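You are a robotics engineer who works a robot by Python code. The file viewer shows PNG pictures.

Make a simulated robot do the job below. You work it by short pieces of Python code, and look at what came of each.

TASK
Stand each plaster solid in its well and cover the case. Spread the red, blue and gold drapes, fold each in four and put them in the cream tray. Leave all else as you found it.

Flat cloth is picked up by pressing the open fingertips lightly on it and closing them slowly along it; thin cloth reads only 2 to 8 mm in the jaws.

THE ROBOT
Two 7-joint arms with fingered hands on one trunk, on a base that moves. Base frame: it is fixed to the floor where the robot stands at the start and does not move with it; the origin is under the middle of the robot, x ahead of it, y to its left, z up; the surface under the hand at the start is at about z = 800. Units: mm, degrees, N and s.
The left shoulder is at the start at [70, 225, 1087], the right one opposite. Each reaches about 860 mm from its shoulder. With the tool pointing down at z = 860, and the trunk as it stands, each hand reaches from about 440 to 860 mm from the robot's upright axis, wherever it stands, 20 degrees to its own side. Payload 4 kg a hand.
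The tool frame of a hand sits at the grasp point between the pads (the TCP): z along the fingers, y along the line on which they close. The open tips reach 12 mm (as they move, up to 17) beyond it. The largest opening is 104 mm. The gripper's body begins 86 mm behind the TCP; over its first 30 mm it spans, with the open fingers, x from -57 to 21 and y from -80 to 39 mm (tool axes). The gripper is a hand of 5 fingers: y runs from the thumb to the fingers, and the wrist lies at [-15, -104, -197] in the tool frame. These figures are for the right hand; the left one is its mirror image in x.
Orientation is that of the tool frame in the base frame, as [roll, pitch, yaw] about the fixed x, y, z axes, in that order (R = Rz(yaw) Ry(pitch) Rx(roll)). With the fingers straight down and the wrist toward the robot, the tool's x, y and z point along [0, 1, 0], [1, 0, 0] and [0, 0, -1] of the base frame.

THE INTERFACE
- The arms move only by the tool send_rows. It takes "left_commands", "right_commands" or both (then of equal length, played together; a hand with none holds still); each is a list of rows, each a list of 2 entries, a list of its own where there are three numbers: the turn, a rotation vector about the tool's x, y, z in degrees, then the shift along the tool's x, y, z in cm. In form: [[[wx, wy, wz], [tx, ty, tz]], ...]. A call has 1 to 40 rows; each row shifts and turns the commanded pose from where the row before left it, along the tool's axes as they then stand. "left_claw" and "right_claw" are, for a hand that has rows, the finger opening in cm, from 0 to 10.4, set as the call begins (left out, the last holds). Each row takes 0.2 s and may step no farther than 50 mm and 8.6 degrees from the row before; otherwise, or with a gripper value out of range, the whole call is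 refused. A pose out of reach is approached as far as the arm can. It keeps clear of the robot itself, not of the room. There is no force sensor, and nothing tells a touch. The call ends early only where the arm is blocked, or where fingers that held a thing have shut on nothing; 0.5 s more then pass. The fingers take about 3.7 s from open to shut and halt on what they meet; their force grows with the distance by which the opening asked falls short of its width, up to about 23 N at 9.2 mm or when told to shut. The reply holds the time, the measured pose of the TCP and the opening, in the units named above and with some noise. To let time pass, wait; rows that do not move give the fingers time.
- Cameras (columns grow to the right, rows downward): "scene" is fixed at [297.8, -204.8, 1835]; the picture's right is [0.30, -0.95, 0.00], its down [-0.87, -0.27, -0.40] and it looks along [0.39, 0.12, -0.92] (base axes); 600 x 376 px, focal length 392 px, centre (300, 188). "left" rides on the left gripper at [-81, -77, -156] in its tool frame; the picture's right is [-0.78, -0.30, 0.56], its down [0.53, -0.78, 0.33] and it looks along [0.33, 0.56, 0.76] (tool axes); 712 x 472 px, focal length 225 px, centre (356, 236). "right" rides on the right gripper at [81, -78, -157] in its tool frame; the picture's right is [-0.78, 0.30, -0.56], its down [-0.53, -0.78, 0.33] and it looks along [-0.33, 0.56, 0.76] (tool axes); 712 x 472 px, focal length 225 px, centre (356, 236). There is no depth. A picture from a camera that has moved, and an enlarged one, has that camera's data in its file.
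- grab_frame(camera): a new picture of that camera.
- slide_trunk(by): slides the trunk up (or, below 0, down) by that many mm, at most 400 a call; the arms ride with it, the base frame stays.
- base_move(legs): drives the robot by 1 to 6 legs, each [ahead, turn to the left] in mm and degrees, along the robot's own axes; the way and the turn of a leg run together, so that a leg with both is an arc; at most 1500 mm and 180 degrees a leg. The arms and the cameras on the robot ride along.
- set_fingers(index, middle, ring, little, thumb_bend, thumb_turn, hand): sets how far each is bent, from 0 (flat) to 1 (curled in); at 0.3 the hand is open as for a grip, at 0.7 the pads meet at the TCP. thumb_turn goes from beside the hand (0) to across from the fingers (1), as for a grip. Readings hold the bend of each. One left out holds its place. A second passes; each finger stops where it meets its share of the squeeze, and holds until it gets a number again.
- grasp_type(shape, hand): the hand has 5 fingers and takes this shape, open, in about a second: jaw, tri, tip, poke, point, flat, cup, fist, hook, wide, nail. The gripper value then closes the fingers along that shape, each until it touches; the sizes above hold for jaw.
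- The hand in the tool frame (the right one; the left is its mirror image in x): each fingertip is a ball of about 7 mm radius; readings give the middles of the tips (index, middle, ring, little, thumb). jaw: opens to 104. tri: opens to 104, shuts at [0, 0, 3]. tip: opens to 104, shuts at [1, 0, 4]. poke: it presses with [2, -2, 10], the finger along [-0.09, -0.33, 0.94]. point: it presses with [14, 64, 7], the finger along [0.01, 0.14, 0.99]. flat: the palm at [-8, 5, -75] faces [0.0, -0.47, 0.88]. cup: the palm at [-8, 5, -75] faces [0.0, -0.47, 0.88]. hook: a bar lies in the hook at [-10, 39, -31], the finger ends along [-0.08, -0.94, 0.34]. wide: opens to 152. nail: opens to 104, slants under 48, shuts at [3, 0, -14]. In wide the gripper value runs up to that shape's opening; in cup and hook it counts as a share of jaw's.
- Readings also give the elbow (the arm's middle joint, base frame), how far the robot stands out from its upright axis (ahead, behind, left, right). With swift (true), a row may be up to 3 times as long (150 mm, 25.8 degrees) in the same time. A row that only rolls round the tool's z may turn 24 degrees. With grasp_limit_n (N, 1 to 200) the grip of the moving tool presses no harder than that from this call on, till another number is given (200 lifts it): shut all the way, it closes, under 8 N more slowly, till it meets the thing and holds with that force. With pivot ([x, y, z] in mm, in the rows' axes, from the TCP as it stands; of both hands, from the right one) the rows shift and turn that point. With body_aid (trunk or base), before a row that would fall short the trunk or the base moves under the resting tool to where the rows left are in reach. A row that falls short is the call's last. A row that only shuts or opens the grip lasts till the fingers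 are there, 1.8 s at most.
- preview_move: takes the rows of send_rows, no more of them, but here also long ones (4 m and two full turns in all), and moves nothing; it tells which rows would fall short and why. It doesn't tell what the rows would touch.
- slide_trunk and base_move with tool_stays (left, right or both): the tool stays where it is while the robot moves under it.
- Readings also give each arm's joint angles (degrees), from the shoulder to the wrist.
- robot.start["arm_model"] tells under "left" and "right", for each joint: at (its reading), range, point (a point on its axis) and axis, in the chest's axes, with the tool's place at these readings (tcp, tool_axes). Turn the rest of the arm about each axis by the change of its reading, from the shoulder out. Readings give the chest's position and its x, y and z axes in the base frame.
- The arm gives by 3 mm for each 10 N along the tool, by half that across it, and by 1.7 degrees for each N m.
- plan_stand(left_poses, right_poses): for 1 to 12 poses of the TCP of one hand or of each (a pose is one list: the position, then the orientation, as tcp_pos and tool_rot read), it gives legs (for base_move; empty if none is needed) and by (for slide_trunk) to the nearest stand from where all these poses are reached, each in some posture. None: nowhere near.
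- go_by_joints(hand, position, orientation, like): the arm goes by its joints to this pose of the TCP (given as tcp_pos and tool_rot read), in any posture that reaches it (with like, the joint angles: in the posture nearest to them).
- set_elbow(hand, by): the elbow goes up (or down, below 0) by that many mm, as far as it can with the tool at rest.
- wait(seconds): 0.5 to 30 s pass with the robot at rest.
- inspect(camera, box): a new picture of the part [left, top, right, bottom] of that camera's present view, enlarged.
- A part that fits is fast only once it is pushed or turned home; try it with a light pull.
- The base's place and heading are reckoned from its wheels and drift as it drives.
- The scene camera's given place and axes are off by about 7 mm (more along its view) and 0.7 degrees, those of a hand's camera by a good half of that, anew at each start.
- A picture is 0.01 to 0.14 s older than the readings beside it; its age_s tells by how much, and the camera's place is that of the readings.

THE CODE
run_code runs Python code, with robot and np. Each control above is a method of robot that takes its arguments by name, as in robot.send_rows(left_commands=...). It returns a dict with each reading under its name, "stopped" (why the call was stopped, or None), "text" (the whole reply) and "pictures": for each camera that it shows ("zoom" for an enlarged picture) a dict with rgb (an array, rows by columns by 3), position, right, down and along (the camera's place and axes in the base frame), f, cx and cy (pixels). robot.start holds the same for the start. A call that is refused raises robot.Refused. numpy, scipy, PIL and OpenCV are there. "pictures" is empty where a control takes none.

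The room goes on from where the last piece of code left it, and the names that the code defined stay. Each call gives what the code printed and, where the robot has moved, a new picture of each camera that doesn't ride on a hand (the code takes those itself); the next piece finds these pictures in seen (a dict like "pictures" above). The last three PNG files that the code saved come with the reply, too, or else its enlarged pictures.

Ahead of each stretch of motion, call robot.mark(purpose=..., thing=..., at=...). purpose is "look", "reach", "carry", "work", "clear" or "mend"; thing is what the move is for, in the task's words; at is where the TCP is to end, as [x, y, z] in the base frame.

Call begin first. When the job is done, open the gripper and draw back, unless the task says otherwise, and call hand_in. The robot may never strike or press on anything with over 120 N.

Request:
begin()

```text
The code runs in /workdir/runs/start0.
t: 0.0
left_tcp_pos: [590.8, 154.9, 999.3]
left_tool_rot: [-180.0, 0.0, 90.0]
left_width: 103.7
left_shape: jaw
left_bend: [0.3, 0.3, 0.3, 0.3, 0.3, 0.97]
left_fingertips: [[-5.5, 57.9, 3.0], [10.4, 58.4, 4.0], [27.6, 60.2, 0.2], [43.2, 56.7, -18.7], [-0.2, -58.6, 1.6]]
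left_joint angles: [81.7, 36.6, -59.0, 102.1, 55.8, -96.8, 53.4]
left_elbow: [344.0, 408.0, 1058.0]
right_tcp_pos: [538.7, -286.6, 1069.8]
right_tool_rot: [180.0, 0.0, 90.0]
right_width: 103.7
right_shape: jaw
right_bend: [0.3, 0.3, 0.3, 0.3, 0.3, 0.97]
right_fingertips: [[5.9, 57.8, 2.1], [-11.1, 59.6, 4.0], [-28.3, 59.0, 0.7], [-42.8, 57.2, -19.0], [-0.8, -58.8, 1.7]]
right_joint angles: [81.7, 53.9, -44.3, 107.0, -112.4, 102.8, -139.9]
right_elbow: [276.0, -483.0, 1072.0]
trunk travel left (down, up): [-582.0, 358.0]
robot x, y, heading: [-2.3, 3.1, 0.1]
stands out: [670.0, 270.0, 490.0, 560.0]
chest position: [0.2, 0.0, 1087.3]
chest axes: [[1.0, 0.0, -0.0002], [0.0, 1.0, 0.0], [0.0002, 0.0, 1.0]]
at 0 s; pictures: scene
```

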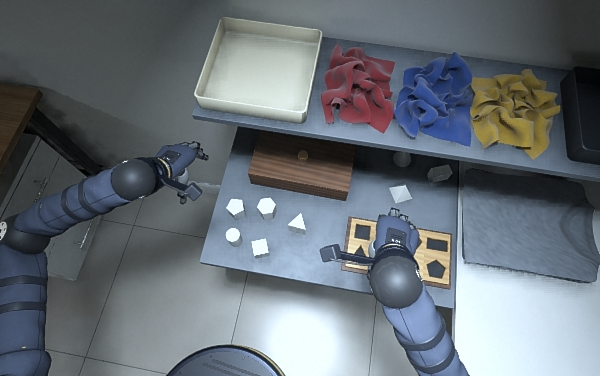

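```python
from PIL import Image
import json
print(robot.start.keys())
print({k:v for k,v in robot.start['pictures']['scene'].items() if k!='rgb'})
print(robot.start['arm_model'])
def save(p,name,scale=1):
    im=Image.fromarray(p['rgb'])
    if scale!=1: im=im.resize((int(im.width*scale),int(im.height*scale)),Image.LANCZOS)
    im.save(name)
s=robot.grab_frame(camera='scene')['pictures']['scene']
save(s,'scene.png',2.5)
l=robot.grab_frame(camera='left')['pictures']['left']; save(l,'l.png',1.5)
r=robot.grab_frame(camera='right')['pictures']['right']; save(r,'r.png',1.5)
```

```text
dict_keys(['stopped', 'text', 't', 'left_tcp_pos', 'left_tool_rot', 'left_width', 'left_shape', 'left_bend', 'left_fingertips', 'left_joint angles', 'left_elbow', 'right_tcp_pos', 'right_tool_rot', 'right_width', 'right_shape', 'right_bend', 'right_fingertips', 'right_joint angles', 'right_elbow', 'trunk travel left (down, up)', 'robot x, y, heading', 'stands out', 'chest position', 'chest axes', 'pictures', 'arm_model'])
{'position': array([ 297.8, -204.8, 1835. ]), 'right': array([ 0.2974, -0.9548,  0.    ]), 'down': array([-0.8736, -0.2721, -0.4035]), 'along': array([ 0.3853,  0.12  , -0.915 ]), 'f': 392.2, 'cx': 300.0, 'cy': 188.0, 'age_s': 0.082}
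{'left': {'at': [81.65, 36.64, -58.98, 102.06, 55.78, -96.79, 53.44], 'range': [[-66.0, 170.0], [-23.0, 147.0], [-147.0, 147.0], [2.0, 144.0], [-164.0, 164.0], [-115.0, 115.0], [-172.0, 172.0]], 'point': [[69.8, 155.0, 0.1], [69.8, 225.0, 0.1], [148.4, 284.1, -11.5], [343.4, 408.2, -29.6], [401.3, 337.9, 14.6], [486.0, 169.9, 109.5], [519.1, 169.9, 65.6]], 'axis': [[0.0, -1.0, 0.0], [0.145, 0.0, 0.9894], [-0.794, -0.5967, 0.1164], [0.1799, -0.4135, -0.8925], [-0.4021, 0.7972, -0.4504], [-0.6411, -0.5963, -0.4831], [-0.6016, -0.0004, 0.7988]], 'slides': [False, False, False, False, False, False, False], 'tcp': [590.4, 154.9, -87.7], 'tool_axes': [[-0.0008, 1.0, -0.0002], [1.0, 0.0008, -0.0003], [-0.0003, -0.0002, -1.0]]}, 'right': {'at': [81.66, 53.89, -44.28, 106.96, -112.38, 102.76, -139.85], 'range': [[-66.0, 170.0], [-23.0, 147.0], [-147.0, 147.0], [2.0, 144.0], [-164.0, 164.0], [-115.0, 115.0], [-172.0, 172.0]], 'point': [[69.8, -155.0, 0.1], [69.8, -225.0, 0.1], [127.5, -304.9, -8.4], [275.5, -483.3, -15.5], [336.4, -434.0, 48.4], [434.0, -301.3, 180.0], [467.1, -301.4, 136.1]], 'axis': [[0.0, -1.0, 0.0], [-0.1448, 0.0, -0.9895], [0.5831, -0.8079, -0.0853], [-0.4712, -0.4219, 0.7746], [0.4629, 0.6293, 0.6243], [-0.5149, 0.7642, -0.3885], [0.6015, -0.0008, -0.7988]], 'slides': [False, False, False, False, False, False, False], 'tcp': [538.3, -286.5, -17.3], 'tool_axes': [[0.0002, 1.0, -0.0009], [1.0, -0.0002, -0.0003], [-0.0003, -0.0009, -1.0]]}}
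at 0 s; pictures: scene.png, l.png, r.png
```

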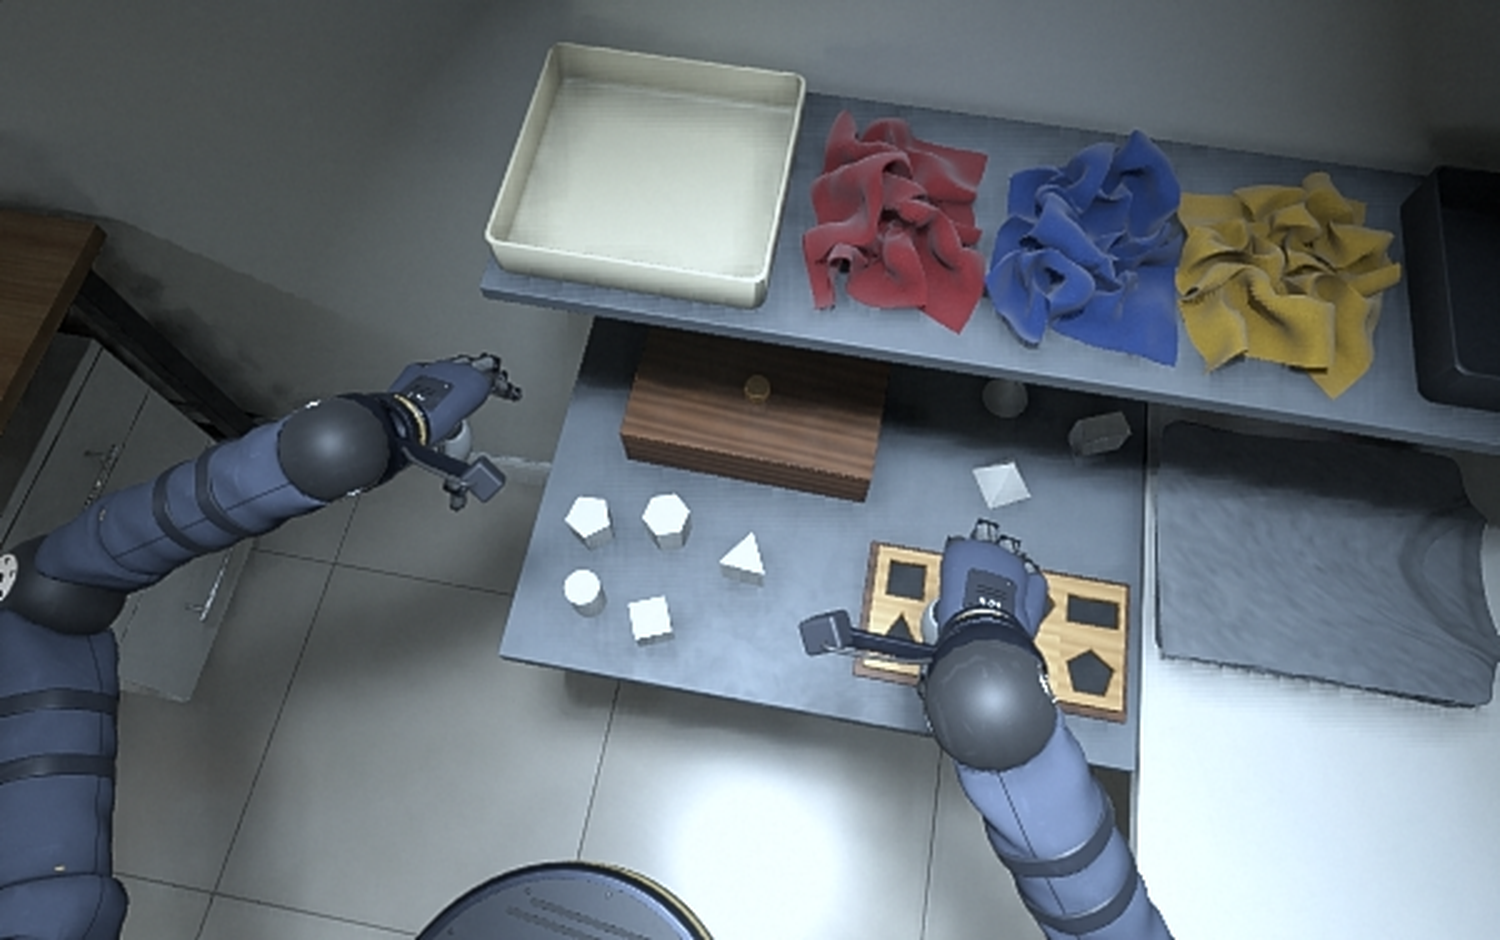

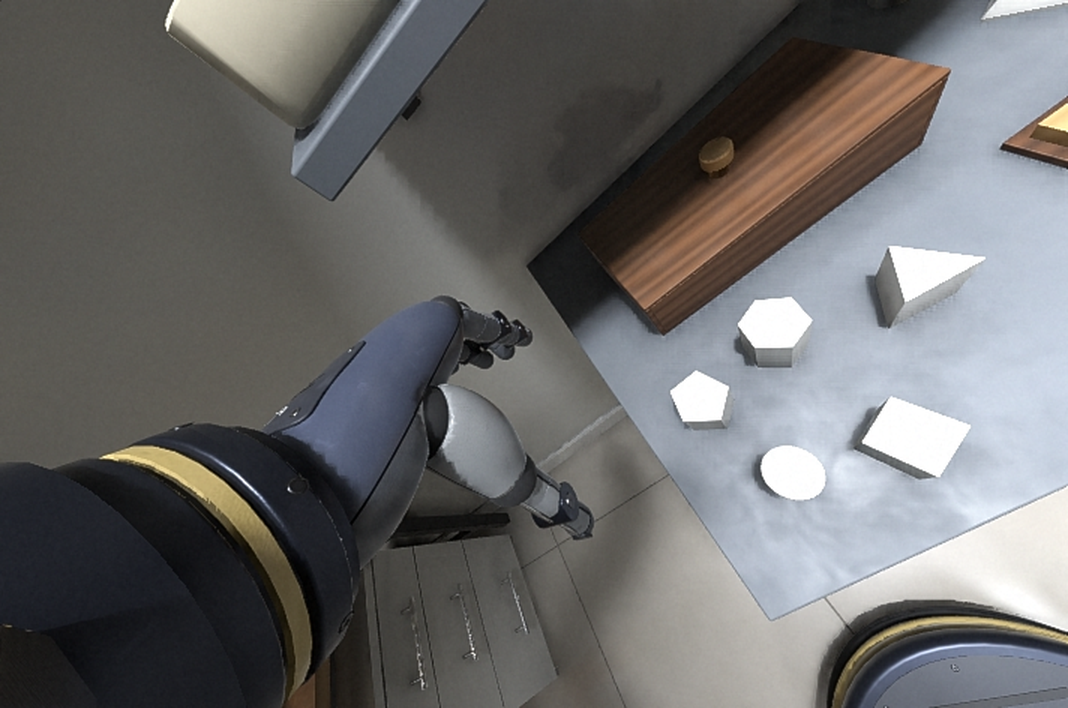

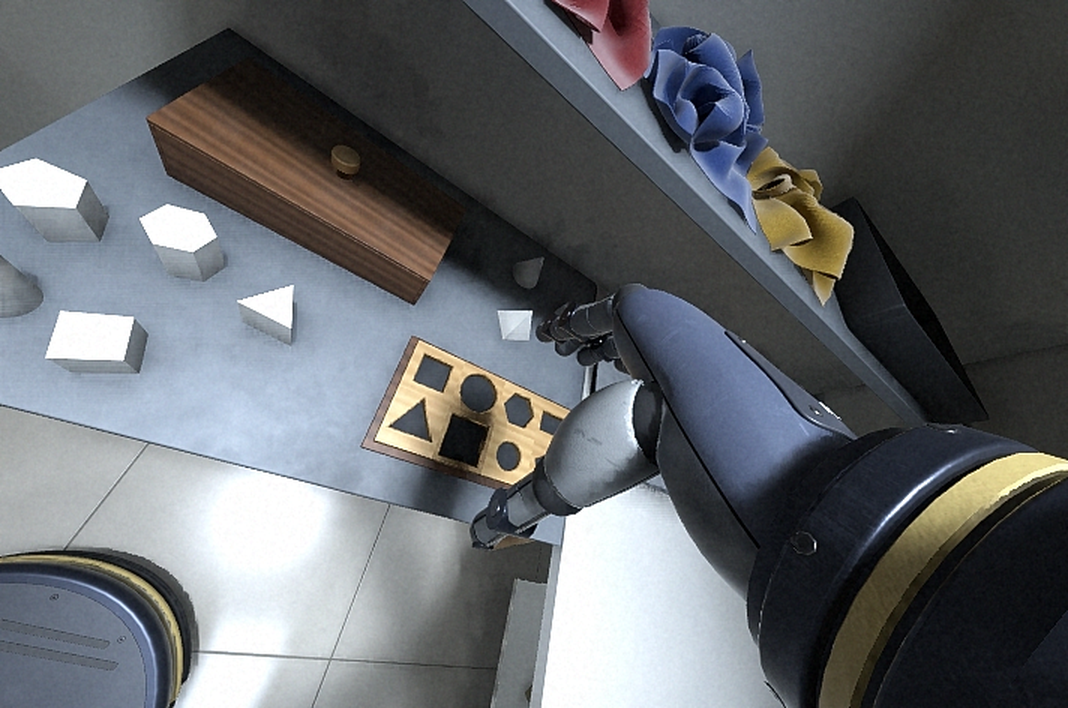

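```python
def zoom(cam,box,name):
    z=robot.inspect(camera=cam,box=box)['pictures']['zoom']
    save(z,name)
    print(name,z['rgb'].shape,{k:(np.round(v,3).tolist()) for k,v in z.items() if k!='rgb'})
    return z
z1=zoom('scene',[210,180,330,270],'z1.png')
z2=zoom('scene',[330,140,470,230],'z2.png')
z3=zoom('scene',[330,200,470,300],'z3.png')
```

```text
z1.png (376, 600, 3) {'position': [297.8, -204.8, 1835.0], 'right': [0.297, -0.955, 0.0], 'down': [-0.874, -0.272, -0.404], 'along': [0.385, 0.12, -0.915], 'f': 1638.7, 'cx': 425.3, 'cy': 33.4, 'age_s': 0.082}
z2.png (376, 600, 3) {'position': [297.8, -204.8, 1835.0], 'right': [0.297, -0.955, 0.0], 'down': [-0.874, -0.272, -0.404], 'along': [0.385, 0.12, -0.915], 'f': 1638.7, 'cx': -117.8, 'cy': 200.5, 'age_s': 0.082}
z3.png (376, 600, 3) {'position': [297.8, -204.8, 1835.0], 'right': [0.297, -0.955, 0.0], 'down': [-0.874, -0.272, -0.404], 'along': [0.385, 0.12, -0.915], 'f': 1474.8, 'cx': -76.0, 'cy': -45.1, 'age_s': 0.082}
at 0 s; pictures: z1.png, z2.png, z3.png
```

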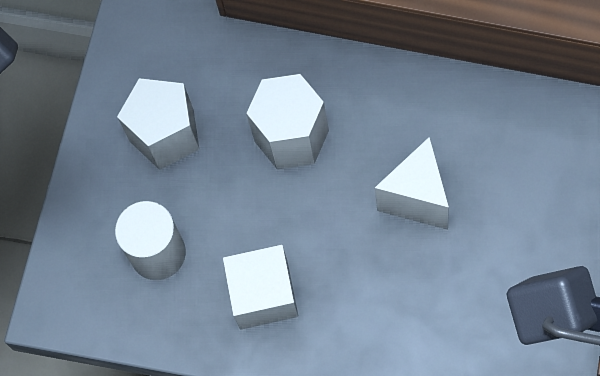

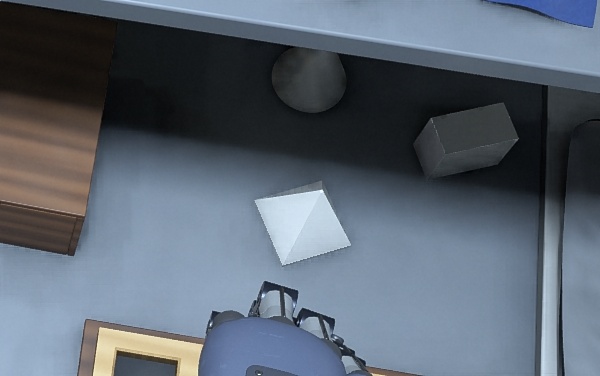

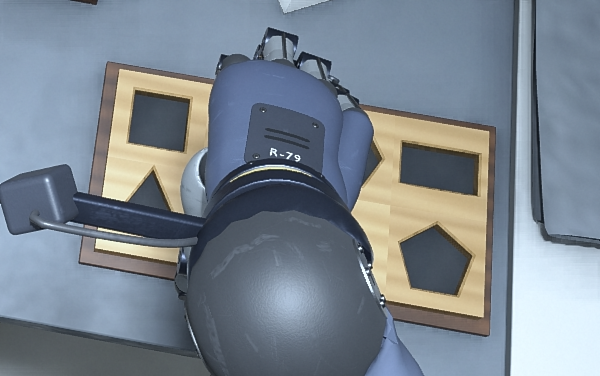

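```python
r1=zoom('right',[230,210,400,340],'r1.png')
r2=zoom('right',[0,90,220,270],'r2.png')
l1=zoom('left',[430,140,680,350],'l1.png')
```

```text
r1.png (472, 712, 3) {'position': [461.1, -205.6, 1227.5], 'right': [0.296, -0.776, 0.557], 'down': [-0.778, -0.534, -0.331], 'along': [0.555, -0.336, -0.761], 'f': 815.4, 'cx': 504.9, 'cy': 94.4, 'age_s': 0.044}
r2.png (472, 712, 3) {'position': [461.1, -205.6, 1227.5], 'right': [0.296, -0.776, 0.557], 'down': [-0.778, -0.534, -0.331], 'along': [0.555, -0.336, -0.761], 'f': 588.9, 'cx': 933.5, 'cy': 382.8, 'age_s': 0.044}
l1.png (472, 712, 3) {'position': [515.0, 73.6, 1154.4], 'right': [-0.297, -0.776, -0.556], 'down': [-0.777, 0.535, -0.332], 'along': [0.555, 0.334, -0.762], 'f': 504.7, 'cx': -88.2, 'cy': 215.8, 'age_s': 0.044}
at 0 s; pictures: r1.png, r2.png, l1.png
```

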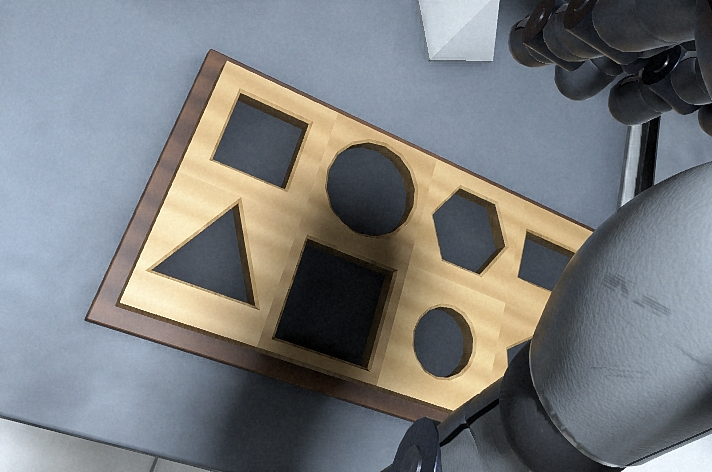

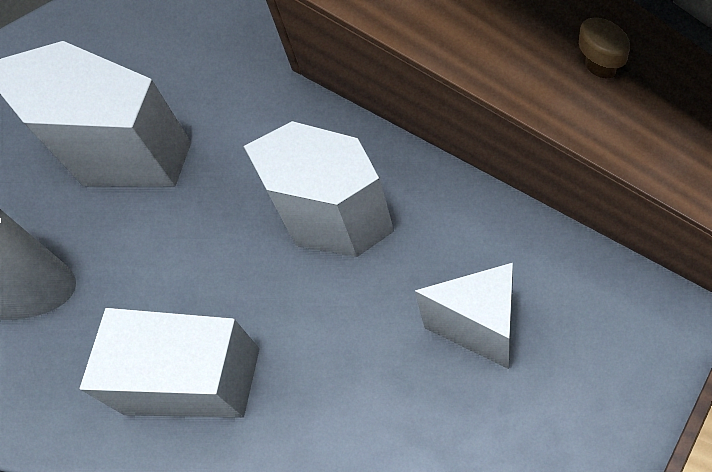

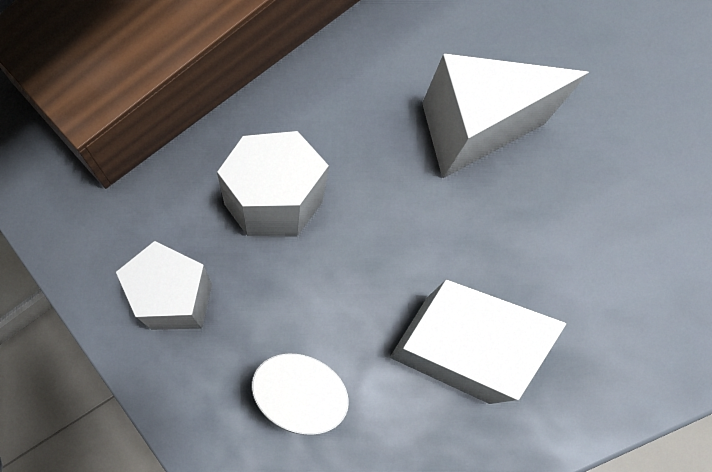

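```python
lib = r'''
import numpy as np
from PIL import Image, ImageDraw
from scipy.spatial.transform import Rotation as Rot
def A(x): return np.array(x,float)
def ray(p,u,v):
    d=A(p['along'])+A(p['right'])*(u-p['cx'])/p['f']+A(p['down'])*(v-p['cy'])/p['f']
    return A(p['position']),d/np.linalg.norm(d)
def onz(p,u,v,z):
    o,d=ray(p,u,v); return o+d*(z-o[2])/d[2]
def proj(p,X):
    X=np.atleast_2d(A(X))-A(p['position'])
    z=X@A(p['along'])
    r=np.c_[p['cx']+p['f']*(X@A(p['right']))/z,p['cy']+p['f']*(X@A(p['down']))/z]
    return r if len(r)>1 else r[0]
def tri(*obs):
    M=np.zeros((3,3));b=np.zeros(3);R=[]
    for p,u,v in obs:
        o,d=ray(p,u,v);P=np.eye(3)-np.outer(d,d);M+=P;b+=P@o;R.append((o,P))
    X=np.linalg.solve(M,b)
    return X,[round(float(np.linalg.norm(P@(X-o))),1) for o,P in R]
def RM(rpy): return Rot.from_euler('xyz',rpy,degrees=True).as_matrix()
def RPY(R): return Rot.from_matrix(R).as_euler('xyz',degrees=True)
'''
open('lib.py','w').write(lib); exec(lib)
np.set_printoptions(precision=1,suppress=True,linewidth=160)
pts={'tri_far':[(z1,430,137),(r2,513,263),(l1,444,54)],
'tri_left':[(z1,375,187),(r2,415,291),(l1,468,138)],
'tri_right':[(z1,448,207),(r2,509,337),(l1,589,71)],
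'cube1':[(z1,223,257),(r2,105,308),(l1,404,347)],
'cube2':[(z1,282,245),(r2,234,319),(l1,446,280)],
'cube3':[(z1,294,303),(r2,216,394),(l1,566,323)],
'cube4':[(z1,233,315),(r2,80,389),(l1,519,400)],
'cubeb':[(z1,298,316),(r2,244,417)],
'trib':[(z1,448,228),(r2,509,368)],
'hex1':[(z1,311,137),(r2,338,205),(l1,328,166)],
'pent':[(z1,189,125),(r2,133,127),(l1,204,265)],
'well sq':[(z3,133,88),(r1,240,89)],
'well sq2':[(z3,192,98),(r1,313,123)],
'case c':[(z3,107,62),(r1,211,49)],
'case c2':[(z3,79,263),(r1,85,320)],
}
for k,v in pts.items(): print(k,*tri(*v))
```

```text
tri_far [642.3 -93.9 840. ] [7.4, 5.3, 2.7]
tri_left [598.9 -70.9 841.7] [7.4, 5.5, 2.1]
tri_right [ 601.3 -119.2  840.2] [6.6, 5.0, 1.9]
cube1 [528.8   6.2 837. ] [6.7, 6.2, 2.6]
cube2 [547.9 -25.6 833.4] [7.1, 5.7, 2.3]
cube3 [515.6 -44.8 832.1] [6.8, 6.1, 2.4]
cube4 [496.4 -12.3 835. ] [6.4, 6.2, 2.7]
cubeb [508.5 -57.4 839.8] [3.4, 3.4]
trib [ 585.4 -127.9  847.6] [5.2, 5.2]
hex1 [616.5 -21.2 848.9] [8.2, 5.6, 2.8]
pent [600.5  54.  849.6] [7.0, 4.8, 2.6]
well sq [ 696.3 -248.3  749.4] [2.1, 2.1]
well sq2 [ 697.1 -294.4  761.3] [0.4, 0.4]
case c [ 711.7 -222.4  746. ] [3.4, 3.4]
case c2 [ 523.9 -236.9  859.6] [4.8, 4.8]
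at 0 s; pictures: none, as the robot has not moved
```

```python
import time, cv2, pickle
lib2=r'''
SIZE={'scene':(600,376),'left':(712,472),'right':(712,472)}
def hires(cam,box=None,k=3):
    W,H=SIZE[cam]
    base=robot.grab_frame(camera=cam)['pictures'][cam]
    if box is None: box=[0,0,W,H]
    l,t,r,b=box
    out=np.zeros((int((b-t)*k),int((r-l)*k),3),np.uint8)
    P={kk:base[kk] for kk in ('position','right','down','along')}
    P.update(f=base['f']*k,cx=(base['cx']-l)*k,cy=(base['cy']-t)*k)
    tw,th=W/k,H/k
    nx=int(np.ceil((r-l)/(tw-3)-1e-6)) if (r-l)>tw else 1; ny=int(np.ceil((b-t)/(th-3)-1e-6)) if (b-t)>th else 1
    xs=np.linspace(l,r-tw,nx) if nx>1 else [min(max(0,(l+r-tw)/2),W-tw)]
    ys=np.linspace(t,b-th,ny) if ny>1 else [min(max(0,(t+b-th)/2),H-th)]
    for y in ys:
        for x in xs:
            z=robot.inspect(camera=cam,box=[float(x),float(y),float(x+tw),float(y+th)])['pictures']['zoom']
            s=P['f']/z['f']
            # pixel centres at +0.5
            M=np.array([[s,0,P['cx']-s*z['cx']+0.5*s-0.5],[0,s,P['cy']-s*z['cy']+0.5*s-0.5]])
            w=cv2.warpAffine(z['rgb'],M,(out.shape[1],out.shape[0]),flags=cv2.INTER_CUBIC,borderMode=cv2.BORDER_REPLICATE)
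            m=cv2.warpAffine(np.full(z['rgb'].shape[:2],255,np.uint8),M,(out.shape[1],out.shape[0]),flags=cv2.INTER_NEAREST)>0
            out[m]=w[m]
    P['rgb']=out;P['cam']=cam
    return P
def crop(p,box,k=1):
    l,t,r,b=[int(v) for v in box]
    q=dict(p);q['rgb']=p['rgb'][t:b,l:r]
    if k!=1: q['rgb']=cv2.resize(q['rgb'],None,fx=k,fy=k,interpolation=cv2.INTER_CUBIC if k>1 else cv2.INTER_AREA)
    q['f']=p['f']*k;q['cx']=(p['cx']-l)*k;q['cy']=(p['cy']-t)*k
    return q
def gam(p,g=0.6):
    q=dict(p);q['rgb']=(255*(p['rgb']/255.)**g).astype(np.uint8);return q
'''
open('lib2.py','w').write(lib2); exec(lib2)
t=time.time()
S0=hires('scene',[180,0,600,376],4);print(time.time()-t)
R0=hires('right',[0,0,712,472],3);print(time.time()-t)
L0=hires('left',[0,0,712,472],3);print(time.time()-t)
save(gam(S0,0.75),'S0.png');save(gam(crop(R0,[0,0,1500,1150]),0.75),'R0.png');save(gam(crop(L0,[900,0,2136,1300]),0.75),'L0.png')
```

```text
7.808660507202148
18.26406979560852
28.479185581207275
at 0 s; pictures: S0.png, R0.png, L0.png
```

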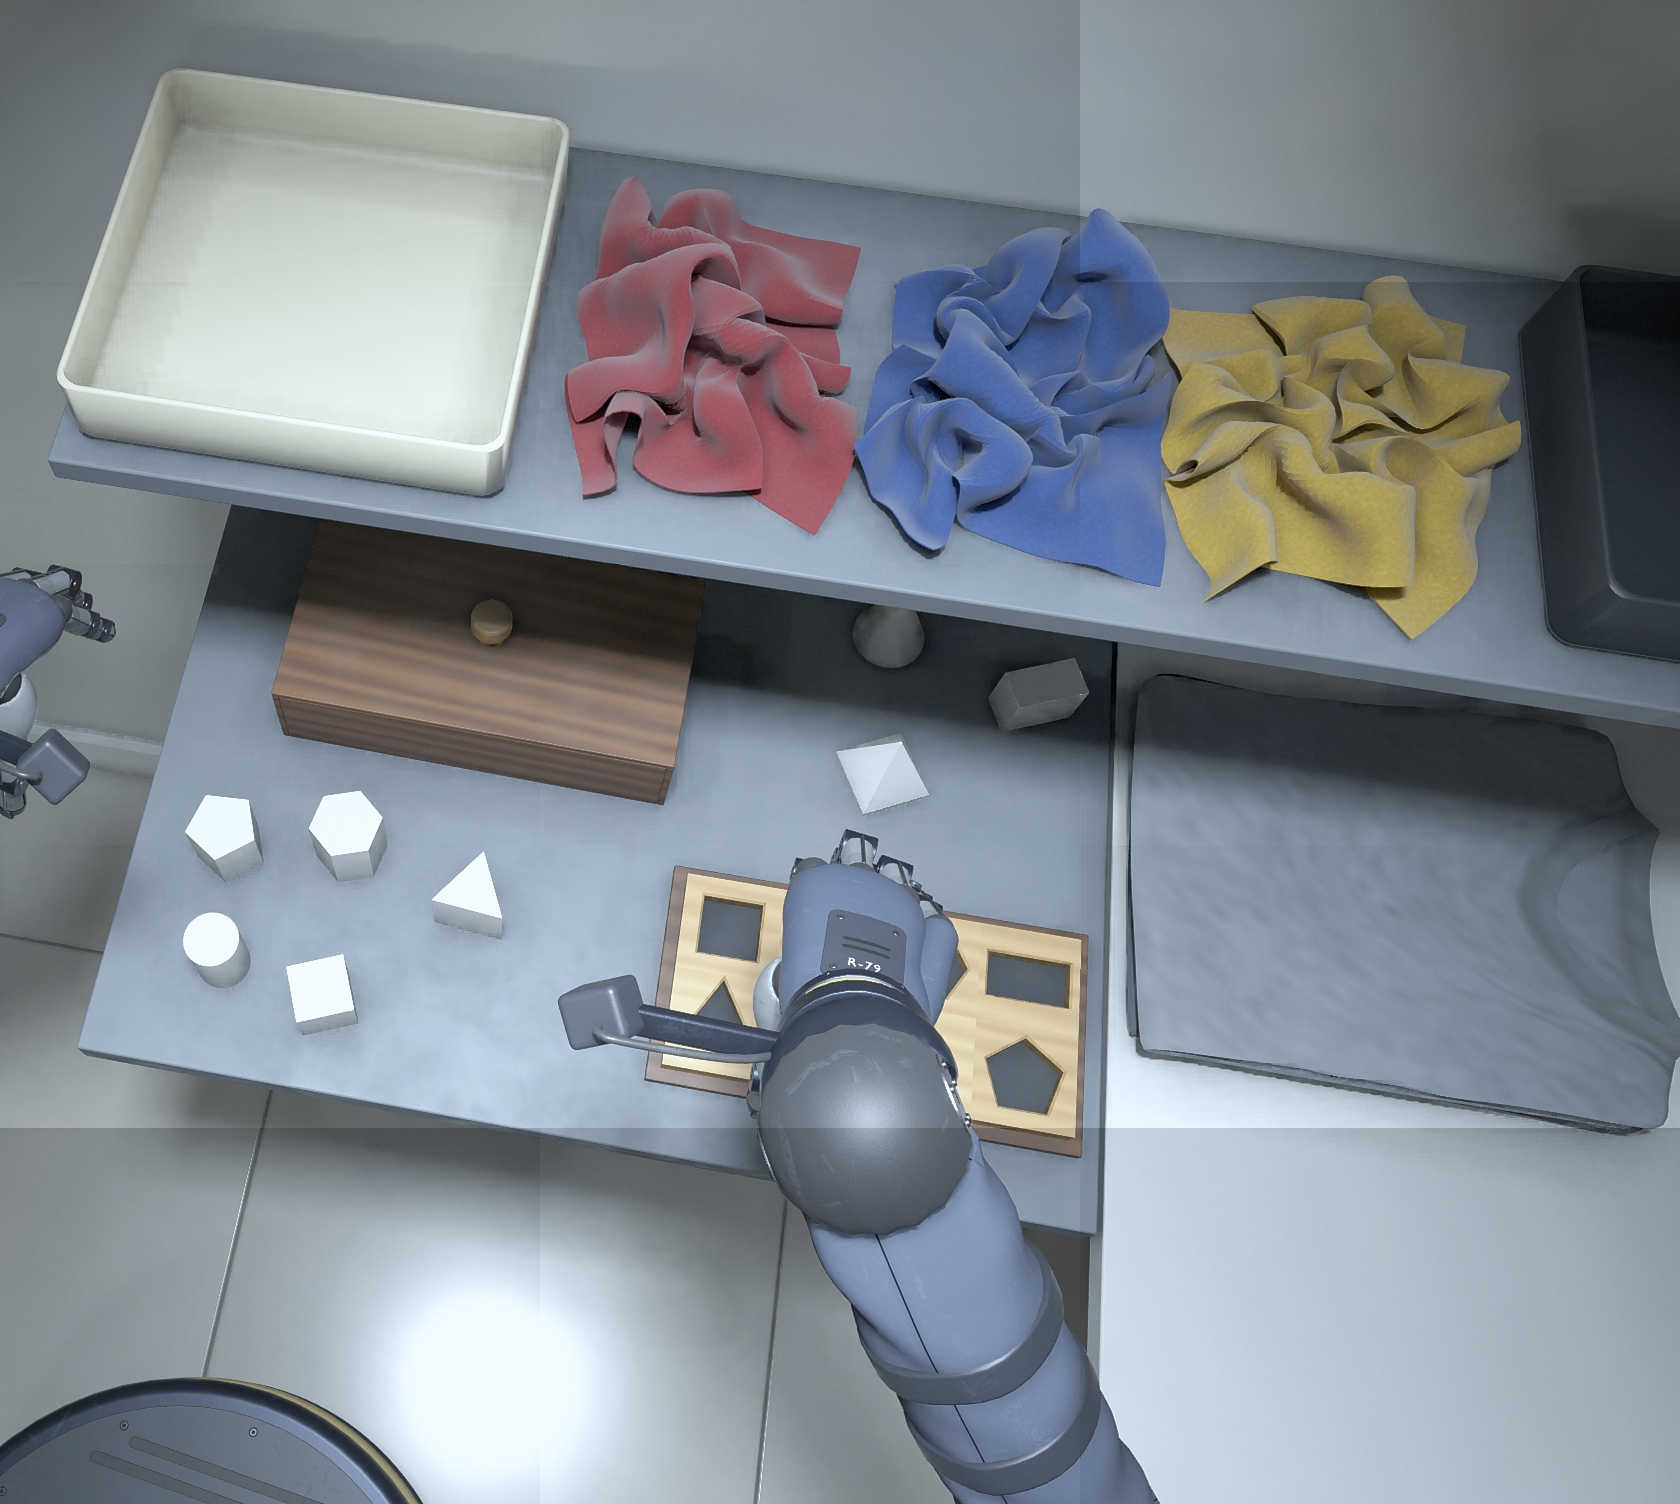

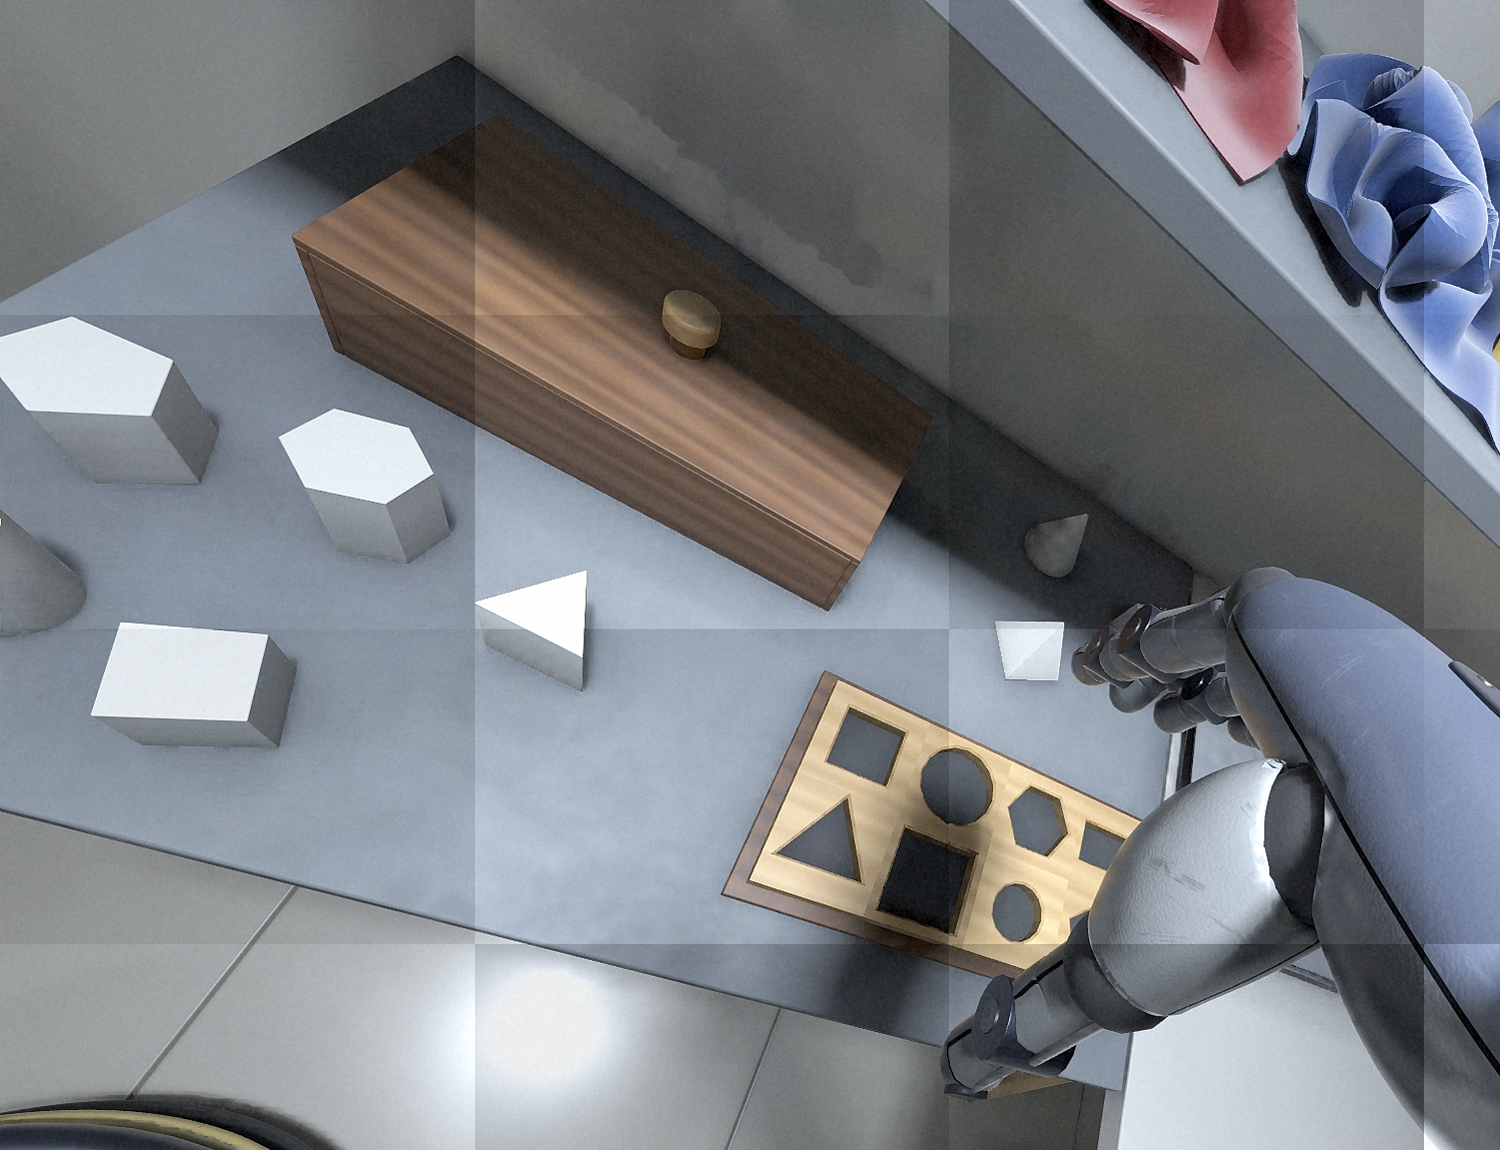

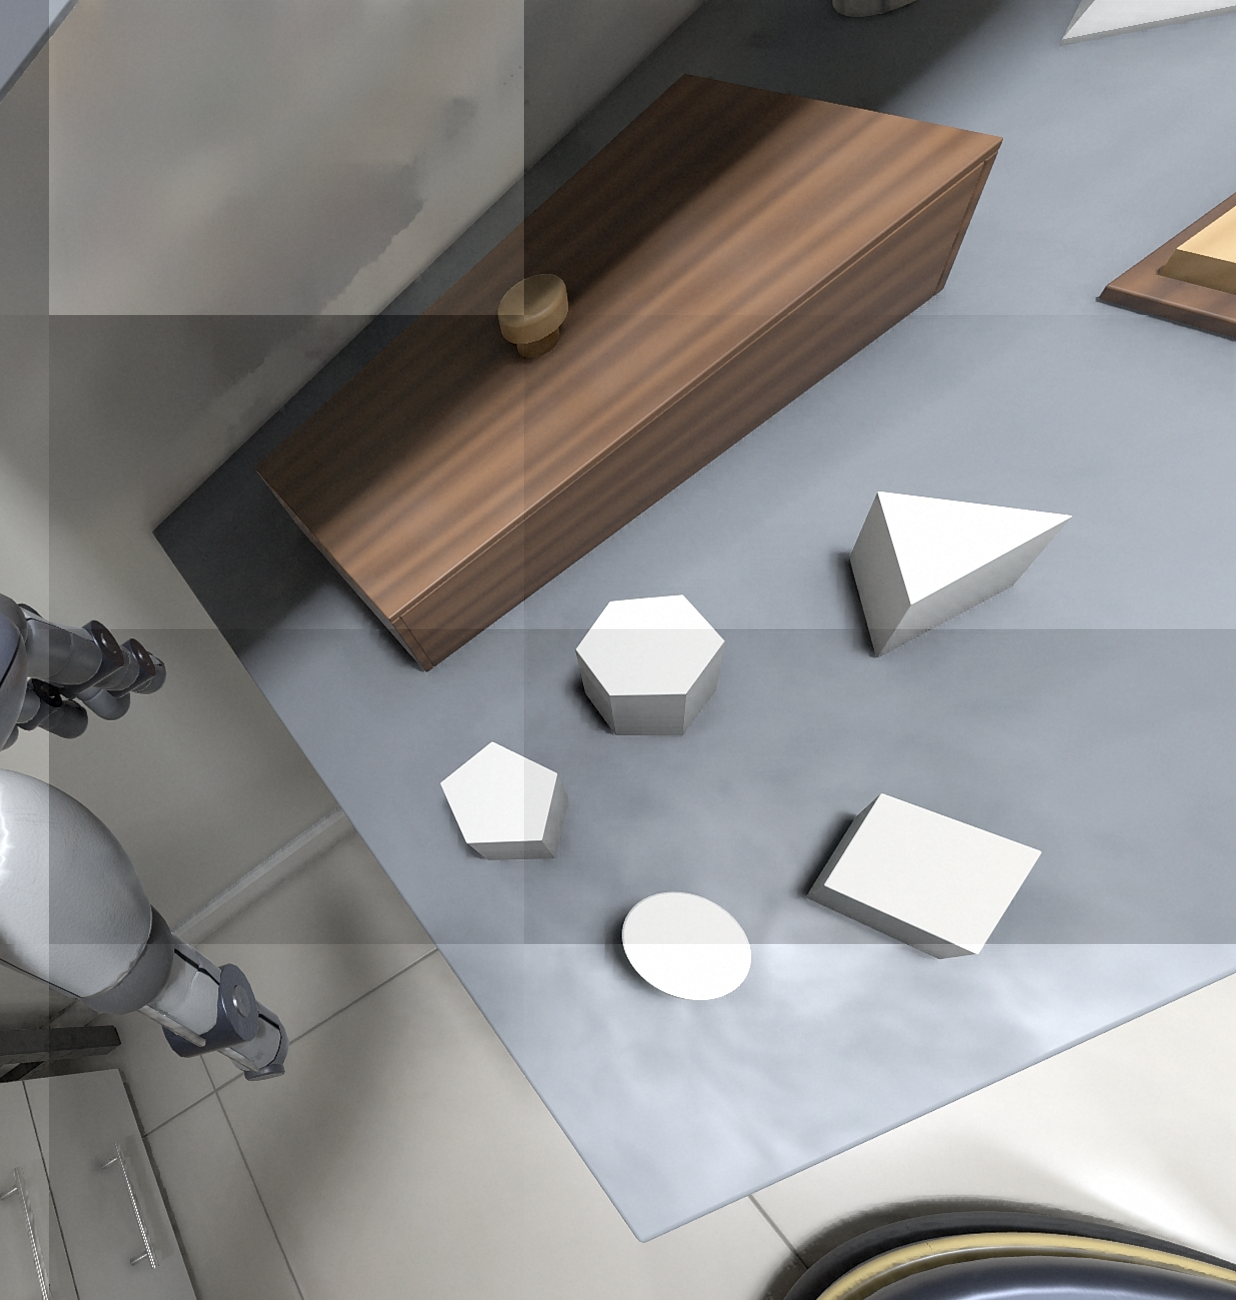

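```python
from scipy.optimize import least_squares
st=robot.start
def pose(res,h): return A(res[h+'_tcp_pos']),RM(res[h+'_tool_rot'])
R0['tool']=pose(st,'right');L0['tool']=pose(st,'left')
def corr(p,c):
    # c: 3 shift (cam axes, mm), 3 rot (cam axes, deg)
    M=np.c_[A(p['right']),A(p['down']),A(p['along'])]
    U,_,Vt=np.linalg.svd(M);M=U@Vt
    q=dict(p);q['position']=A(p['position'])+M@c[:3]
    M2=M@Rot.from_rotvec(np.radians(c[3:6])).as_matrix()
    q['right'],q['down'],q['along']=M2.T
    return q
P={ # name: (zlevel, S,R,L)
'p0':('pent',(255,841),(152,416),(558,774)),'p1':('pent',(249,797),(173,360),(492,742)),'p2':('pent',(203,795),(73,317),(441,783)),'p3':('pent',(186,834),None,(467,842)),'p4':('pent',(216,864),(27,411),(542,840)),
'h0':('hex',(369,851),(386,504),(724,641)),'h1':('hex',(383,819),(433,474),(683,595)),'h2':('hex',(361,791),(409,428),(610,601)),'h3':('hex',(325,794),(334,409),(576,652)),'h4':('hex',(309,827),(279,437),(609,695)),'h5':('hex',(332,855),(305,488),(686,694)),
't0':('tri',(484,852),(587,570),(878,491)),'t1':('tri',(433,900),(476,603),(911,604)),'t2':('tri',(501,918),(582,656),(1073,516)),
't2b':('tab',(501,938),(582,690),None),'t1b':('tab',(434,922),None,(875,656)),
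'c0':('cube',(287,965),(121,622),(824,885)),'c1':('cube',(343,954),(268,634),(881,794)),'c2':('cube',(354,1010),(248,721),(1042,852)),'c3':('cube',(296,1021),(91,715),(979,954)),'c2b':('tab',(357,1022),(279,747),None),
'v0':('cov',(273,694),(292,237),(390,619)),'v1':('cov',(671,767),(861,562),(1003,139)),'v2':('cov',None,(933,419),(686,73)),'v3':('cov',None,(498,116),(257,469)),
'v0b':('tab',(284,733),(335,351),(428,671)),'v1b':('tab',(663,803),(830,610),(944,290)),
'T0':('tab',(79,1047),None,(643,1241)),'T1':('tab',None,(458,56),(153,533)),
'b0':('base',(675,866),(825,671),(1105,288)),'b1':('base',(645,1078),(722,893),None),'i0':('ins',(687,871),(838,680),(1177,249)),
'y0':('tab',(837,752),(996,621),(1062,41)),'y1':('tab',(864,812),(1005,680),None),'y2':('tab',(928,795),(1059,680),None),
'red':('shelf',(815,533),(1243,181),None),
'w0':('ins',(703,892),(850,706),None),'w1':('ins',(764,902),(910,734),None),'w2':('ins',(758,962),(889,786),None),'w3':('ins',(696,953),(826,762),None),
}
levels=sorted({v[0] for v in P.values()});names=list(P)
cams=[S0,R0,L0];off=[(0,0),(0,0),(900,0)]
X0=[tri(*[(c,o[0]+f[0],o[1]) for c,o,f in zip(cams,P[n][1:],off) if o])[0] for n in names]
x0=np.r_[np.zeros(18),[np.mean([X[2] for X,n in zip(X0,names) if P[n][0]==l]) for l in levels],np.array(X0)[:,:2].ravel()]
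def fun(x):
    cs=[corr(c,x[6*i:6*i+6]) for i,c in enumerate(cams)]
    zl=dict(zip(levels,x[18:18+len(levels)]));XY=x[18+len(levels):].reshape(-1,2);r=[]
    for n,xy in zip(names,XY):
        for c,o,f in zip(cs,P[n][1:],off):
            if o: r+=list((proj(c,[*xy,zl[P[n][0]]])-A(o)-A(f))/1.0)
    D=dict(zip(names,XY))
    for n in names:
        if n.endswith('b') and n[:-1] in D: r+=list((D[n]-D[n[:-1]])/0.5)
    r+=list(x[:6]/A([4,4,7,.45,.45,.45]))+list(x[6:12]/A([2.3,2.3,4,.25,.25,.25]))+list(x[12:18]/A([2.3,2.3,4,.25,.25,.25]))
    return A(r)
sol=least_squares(fun,x0,loss='soft_l1');x=sol.x
print(np.round(x[:18].reshape(3,6),2).tolist(),np.std(fun(x)))
print(dict(zip(levels,np.round(x[18:18+len(levels)],1))))
XY=dict(zip(names,x[18+len(levels):].reshape(-1,2)))
for n in names: print(n,XY[n],end='; ')
CAL={'scene':x[:6],'right':x[6:12],'left':x[12:18]}
```

```text
[[-1.74, -1.25, 0.04, -0.41, -0.2, -0.15], [-0.58, 1.38, 9.89, -0.17, -0.03, 0.21], [-0.96, -0.69, -4.73, -0.15, -0.11, -0.07]] 0.819218159025346
{'base': np.float64(795.1), 'cov': np.float64(860.1), 'cube': np.float64(827.4), 'hex': np.float64(844.5), 'ins': np.float64(809.6), 'pent': np.float64(837.4), 'shelf': np.float64(1134.6), 'tab': np.float64(789.8), 'tri': np.float64(839.4)}
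p0 [601.8  54.8]; p1 [628.   69.5]; p2 [622.4  98.2]; p3 [593.2 101.7]; p4 [580.2  75.2]; h0 [615.8 -22.1]; h1 [640.4 -23.6]; h2 [654.6  -2.7]; h3 [643.2  19.8]; h4 [618.7  21.4]; h5 [604.4   0.3]; t0 [640.2 -95.5]; t1 [597.5 -72.8]; t2 [ 599.  -120.9]; t2b [ 599.6 -120.7]; t1b [597.9 -72.6]; c0 [528.1   5.9]; c1 [547.2 -26.8]; c2 [514.4 -46.3]; c3 [495.  -13.4]; c2b [514.5 -46.2]; v0 [698.7  75.9]; v1 [ 728.8 -201.6]; v2 [ 873.4 -186.7]; v3 [842.7  91.1]; v0b [698.8  75.8]; v1b [ 729.  -201.6]; T0 [442.8 127.4]; T1 [938.7 191.2]; b0 [ 685.2 -221.5]; b1 [ 535.2 -240.2]; i0 [ 677.2 -230.6]; y0 [ 807.  -311.6]; y1 [ 766.  -339.9]; y2 [ 794.  -381.4]; red [ 756.9 -238.4]; w0 [ 666.3 -245. ]; w1 [ 672. -287.]; w2 [ 630.8 -292. ]; w3 [ 624.3 -250.6];
at 0 s; pictures: none, as the robot has not moved
```

```python
for i in range(3):
    g=robot.grab_frame(camera='right'); print(list(g.keys()) if i==0 else '',g['pictures']['right']['position'],np.round(g['pictures']['right']['along'],4).tolist())
print(g['text'])
Sc=corr(S0,CAL['scene'])
for n,(u,v,z) in {'shelf FL':(50,461,1135),'shelf FR':(1680,708,1135),'shelf back':(570,148,1135),'shelf back2':(1550,280,1135),'tab FR':(1096,1233,790),'tab R far':(1113,645,790),'white L':(1098,1500,790),'white far':(1120,645,790),
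 'shirt FL':(1138,1050,800),'shirt FR':(1665,1125,800),'white BR':(1680,1504,790),'cone':(889,634,790),'block':(1040,700,810),'knob':(491,615,885),'tray FL':(75,432,1135),'tray FR':(495,492,1135),'trayT FL':(58,380,1195),'trayT FR':(503,452,1195),'trayT BR':(570,122,1195),'trayT BL':(168,68,1195),'blk':(1550,640,1135)}.items():
    print(n,onz(Sc,u,v,z))
sc=corr(s,CAL['scene'])
print('desk',onz(sc,42,93,750),onz(sc,0,172,750),onz(sc,42,93,900))
pv=robot.preview_move(right_commands=[[[0,0,-30],[26,0,0]],[[0,0,0],[0,0,20]]])
print(pv['text'],pv.keys())
```

```text
['stopped', 'text', 'taken', 'pictures'] [ 461.1 -205.6 1227.5] [0.5549, -0.3356, -0.7613]
 [ 461.1 -205.6 1227.5] [0.5549, -0.3356, -0.7613]
 [ 461.1 -205.6 1227.5] [0.5549, -0.3356, -0.7613]
taken
shelf FL [ 678.6  157.4 1135. ]
shelf FR [ 786.4 -665.8 1135. ]
shelf back [ 968.9  -44.7 1135. ]
shelf back2 [1040.  -593.6 1135. ]
tab FR [ 527.3 -542.   790. ]
tab R far [ 954.1 -489.7  790. ]
white L [ 373.1 -566.7  790. ]
white far [ 955.7 -494.7  790. ]
shirt FL [ 650.4 -547.5  800. ]
shirt FR [ 704.1 -881.5  800. ]
white BR [ 476.1 -900.1  790. ]
cone [ 913.  -328.2  790. ]
block [ 881.1 -440.6  810. ]
knob [789.8 -53.5 885. ]
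tray FL [ 699.5  152.1 1135. ]
tray FR [ 730.8  -73.  1135. ]
trayT FL [ 691.1  142.1 1195. ]
trayT FR [ 716.7  -81.  1195. ]
trayT BR [ 929.   -53.1 1195. ]
trayT BL [ 900.6  168.2 1195. ]
blk [ 806.2 -603.3 1135. ]
desk [817.2 876.2 750. ] [519.7 836.8 750. ] [745.5 727.1 900. ]
every row is in reach
right fingertips at the last pose, as now bent (base frame): [[586.0, 7.0, 867.0], [595.0, -7.0, 866.0], [604.0, -21.0, 870.0], [609.0, -35.0, 889.0], [487.0, -56.0, 868.0]] dict_keys(['stopped', 'text', 'every row is in reach', 'right fingertips at the last pose, as now bent (base frame)', 'pictures'])
at 0 s; pictures: scene
```

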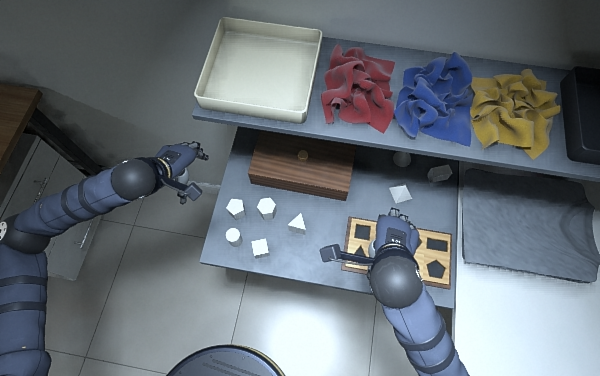

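```python
lib3=r'''
from scipy.spatial.transform import Slerp
def Rz(a): return Rot.from_euler('z',a,degrees=True).as_matrix()
def Ry(a): return Rot.from_euler('y',a,degrees=True).as_matrix()
def Rx(a): return Rot.from_euler('x',a,degrees=True).as_matrix()
RD=np.array([[0,1,0],[1,0,0],[0,0,-1.]])
def O(az=0,tilt=0,lean=0):
    # az: heading of tool y; tilt>0: fingers point forward; lean>0: fingers point to the left
    return Rz(az)@Ry(-tilt)@Rx(lean)@RD
def ang(R1,R2): return np.degrees(Rot.from_matrix(R1.T@R2).magnitude())
def path(p0,R0_,wps,v=35,w=7,n=None,rnd=25,ease=True):
    ps=[A(p0)];Rs=[R0_]
    for q in wps:
        ps.append(A(q[0]));Rs.append(Rs[-1] if len(q)<2 or q[1] is None else q[1])
    d=[max(np.linalg.norm(ps[i+1]-ps[i])/v,ang(Rs[i],Rs[i+1])/w,1e-3) for i in range(len(ps)-1)]
    T=np.r_[0,np.cumsum(d)];tot=T[-1]
    sl=Slerp(T,Rot.from_matrix(Rs));ps=np.array(ps)
    def pos(t):
        p=np.array([np.interp(t,T,ps[:,k]) for k in range(3)])
        for i in range(1,len(ps)-1):
            la=np.linalg.norm(ps[i]-ps[i-1]);lb=np.linalg.norm(ps[i+1]-ps[i])
            if min(la,lb)<1e-6 or rnd<=0: continue
            r=min(rnd,la*.45,lb*.45);ta=T[i]-d[i-1]*r/la;tb=T[i]+d[i]*r/lb
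            if ta<t<tb:
                s=(t-ta)/(tb-ta);a=ps[i]+(ps[i-1]-ps[i])*r/la;b=ps[i]+(ps[i+1]-ps[i])*r/lb
                p=(1-s)**2*a+2*s*(1-s)*ps[i]+s*s*b
        return p
    if n is None: n=max(1,int(np.ceil(tot))+(2 if ease and tot>1.5 else 0))
    sp=np.ones(n)
    if ease and n>=4: sp[0]=sp[-1]=0.35;sp[1]=min(sp[1],0.75);sp[-2]=min(sp[-2],0.7)
    ts=np.minimum(np.cumsum(sp)/sp.sum()*tot,tot)
    return [(pos(t),sl(t).as_matrix()) for t in ts]
def torows(p,R,poses):
    rows=[]
    for q,Q in poses:
        rows.append([np.degrees(Rot.from_matrix(R.T@Q).as_rotvec()).round(4).tolist(),(R.T@(q-p)/10).round(4).tolist()]);p,R=q,Q
    return rows
def meas(h): return A(last[h+'_tcp_pos']),RM(last[h+'_tool_rot'])
def note(res):
    global last
    last=res;return res
def rep(hs=('left','right')):
    print('t',last['t'],'stopped:',last['stopped'])
    for h in hs:
        p,R=meas(h)
        print(' ',h,p,'err',p-CMD[h][0],round(ang(R,CMD[h][1]),1),'w',last[h+'_width'],'elb',last[h+'_elbow'],'q',np.round(last[h+'_joint angles']).astype(int).tolist())
def sync(h=None):
    for k in ([h] if h else ['left','right']): CMD[k]=meas(k)
def plan(left=None,right=None,v=35,w=7,n=None,rnd=25,ease=True):
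    W={h:x for h,x in (('left',left),('right',right)) if x is not None}
    if n is None: n=max(len(path(*CMD[h],W[h],v,w,None,rnd,ease)) for h in W)
    return {h:path(*CMD[h],W[h],v,w,n,rnd,ease) for h in W}
def play(PP,lc=None,rc=None,quiet=False,**kw):
    n=len(next(iter(PP.values())))
    for i in range(0,n,40):
        a={h+'_commands':torows(*CMD[h],PP[h][i:i+40]) for h in PP}
        if lc is not None and i==0: a['left_claw']=lc/10
        if rc is not None and i==0: a['right_claw']=rc/10
        note(robot.send_rows(**a,**kw))
        for h in PP: CMD[h]=PP[h][i:i+40][-1]
        if last['stopped']:
            print('STOPPED',last['text'][:600]);break
    if not quiet: rep(list(PP))
    return not last['stopped']
def go(left=None,right=None,lc=None,rc=None,v=35,w=7,n=None,rnd=25,ease=True,quiet=False,**kw):
    return play(plan(left,right,v,w,n,rnd,ease),lc,rc,quiet,**kw)
def prevP(PP,full=False):
    n=len(next(iter(PP.values())));idx=list(range(n)) if n<=40 else np.unique(np.round(np.linspace(0,n-1,40)).astype(int))
    r=robot.preview_move(**{h+'_commands':torows(*CMD[h],[PP[h][i] for i in idx]) for h in PP})
    t=r['text'] if full else '\n'.join(l for l in r['text'].split('\n') if 'fingertips at' not in l)
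    print('preview',n,'rows:',t);return 'every row is in reach' in r['text']
def prev(left=None,right=None,**k): return prevP(plan(left,right,**k))
def grip(h,width,n=1,**kw):
    note(robot.send_rows(**{h+'_commands':[[[0,0,0],[0,0,0]]]*n,h+'_claw':width/10},**kw));rep([h]);print('  tips',last[h+'_fingertips'])
def mark(p,t,at): robot.mark(purpose=p,thing=t,at=[float(round(x,1)) for x in at])
def tips(h):
    p,R=meas(h);return p+A(last[h+'_fingertips'])@R.T
'''
open('lib3.py','w').write(lib3); exec(lib3)
last=st
CMD={'left':(A([590.6,154.9,999.4]),O()),'right':(A([538.6,-286.6,1069.9]),O())}
Lw=[([470,370,1020],O(-50))]
Rw=[([521,-60,960],O(26)),([521.5,-21,900],O(30.3))]
ok=prev(Lw,Rw)
if ok:
    mark('reach','plaster cube',[521.5,-21,900])
    note(robot.grasp_type(shape='tri',hand='right'))
    print(last['right_fingertips'],last['right_bend'])
    go(Lw,Rw,rc=58)
    print(last['right_fingertips'],last['right_bend'])
    R1=hires('right',[0,0,712,472],3);R1['tool']=meas('right')
    save(crop(R1,[0,0,2136,1416],0.6),'a.png')
```

```text
preview 12 rows: every row is in reach
[[8.4, 58.8, 3.3], [-8.9, 59.3, 3.5], [-24.8, -8.6, -49.4], [-36.6, -10.4, -54.9], [-0.8, -58.8, 1.7]] [0.31, 0.3, 0.92, 0.92, 0.3, 0.97]
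t 3.8 stopped: None
  left [ 470.3  370.2 1019.5] err [ 0.3  0.2 -0.5] 0.1 w 103.7 elb [156.0, 544.0, 1066.0] q [66, 77, -38, 101, 107, -86, -24]
  right [521.1 -21.1 899.3] err [-0.4 -0.1 -0.7] 0.4 w 57.8 elb [353.0, -363.0, 987.0] q [69, 28, -63, 111, -128, 85, -137]
[[9.4, 35.4, 4.0], [-8.8, 35.6, 3.8], [-25.0, -6.5, -57.0], [-35.8, -9.0, -61.3], [0.1, -36.4, 3.2]] [0.48, 0.48, 0.95, 0.96, 0.48, 1.0]
at 4 s; pictures: scene, a.png
```

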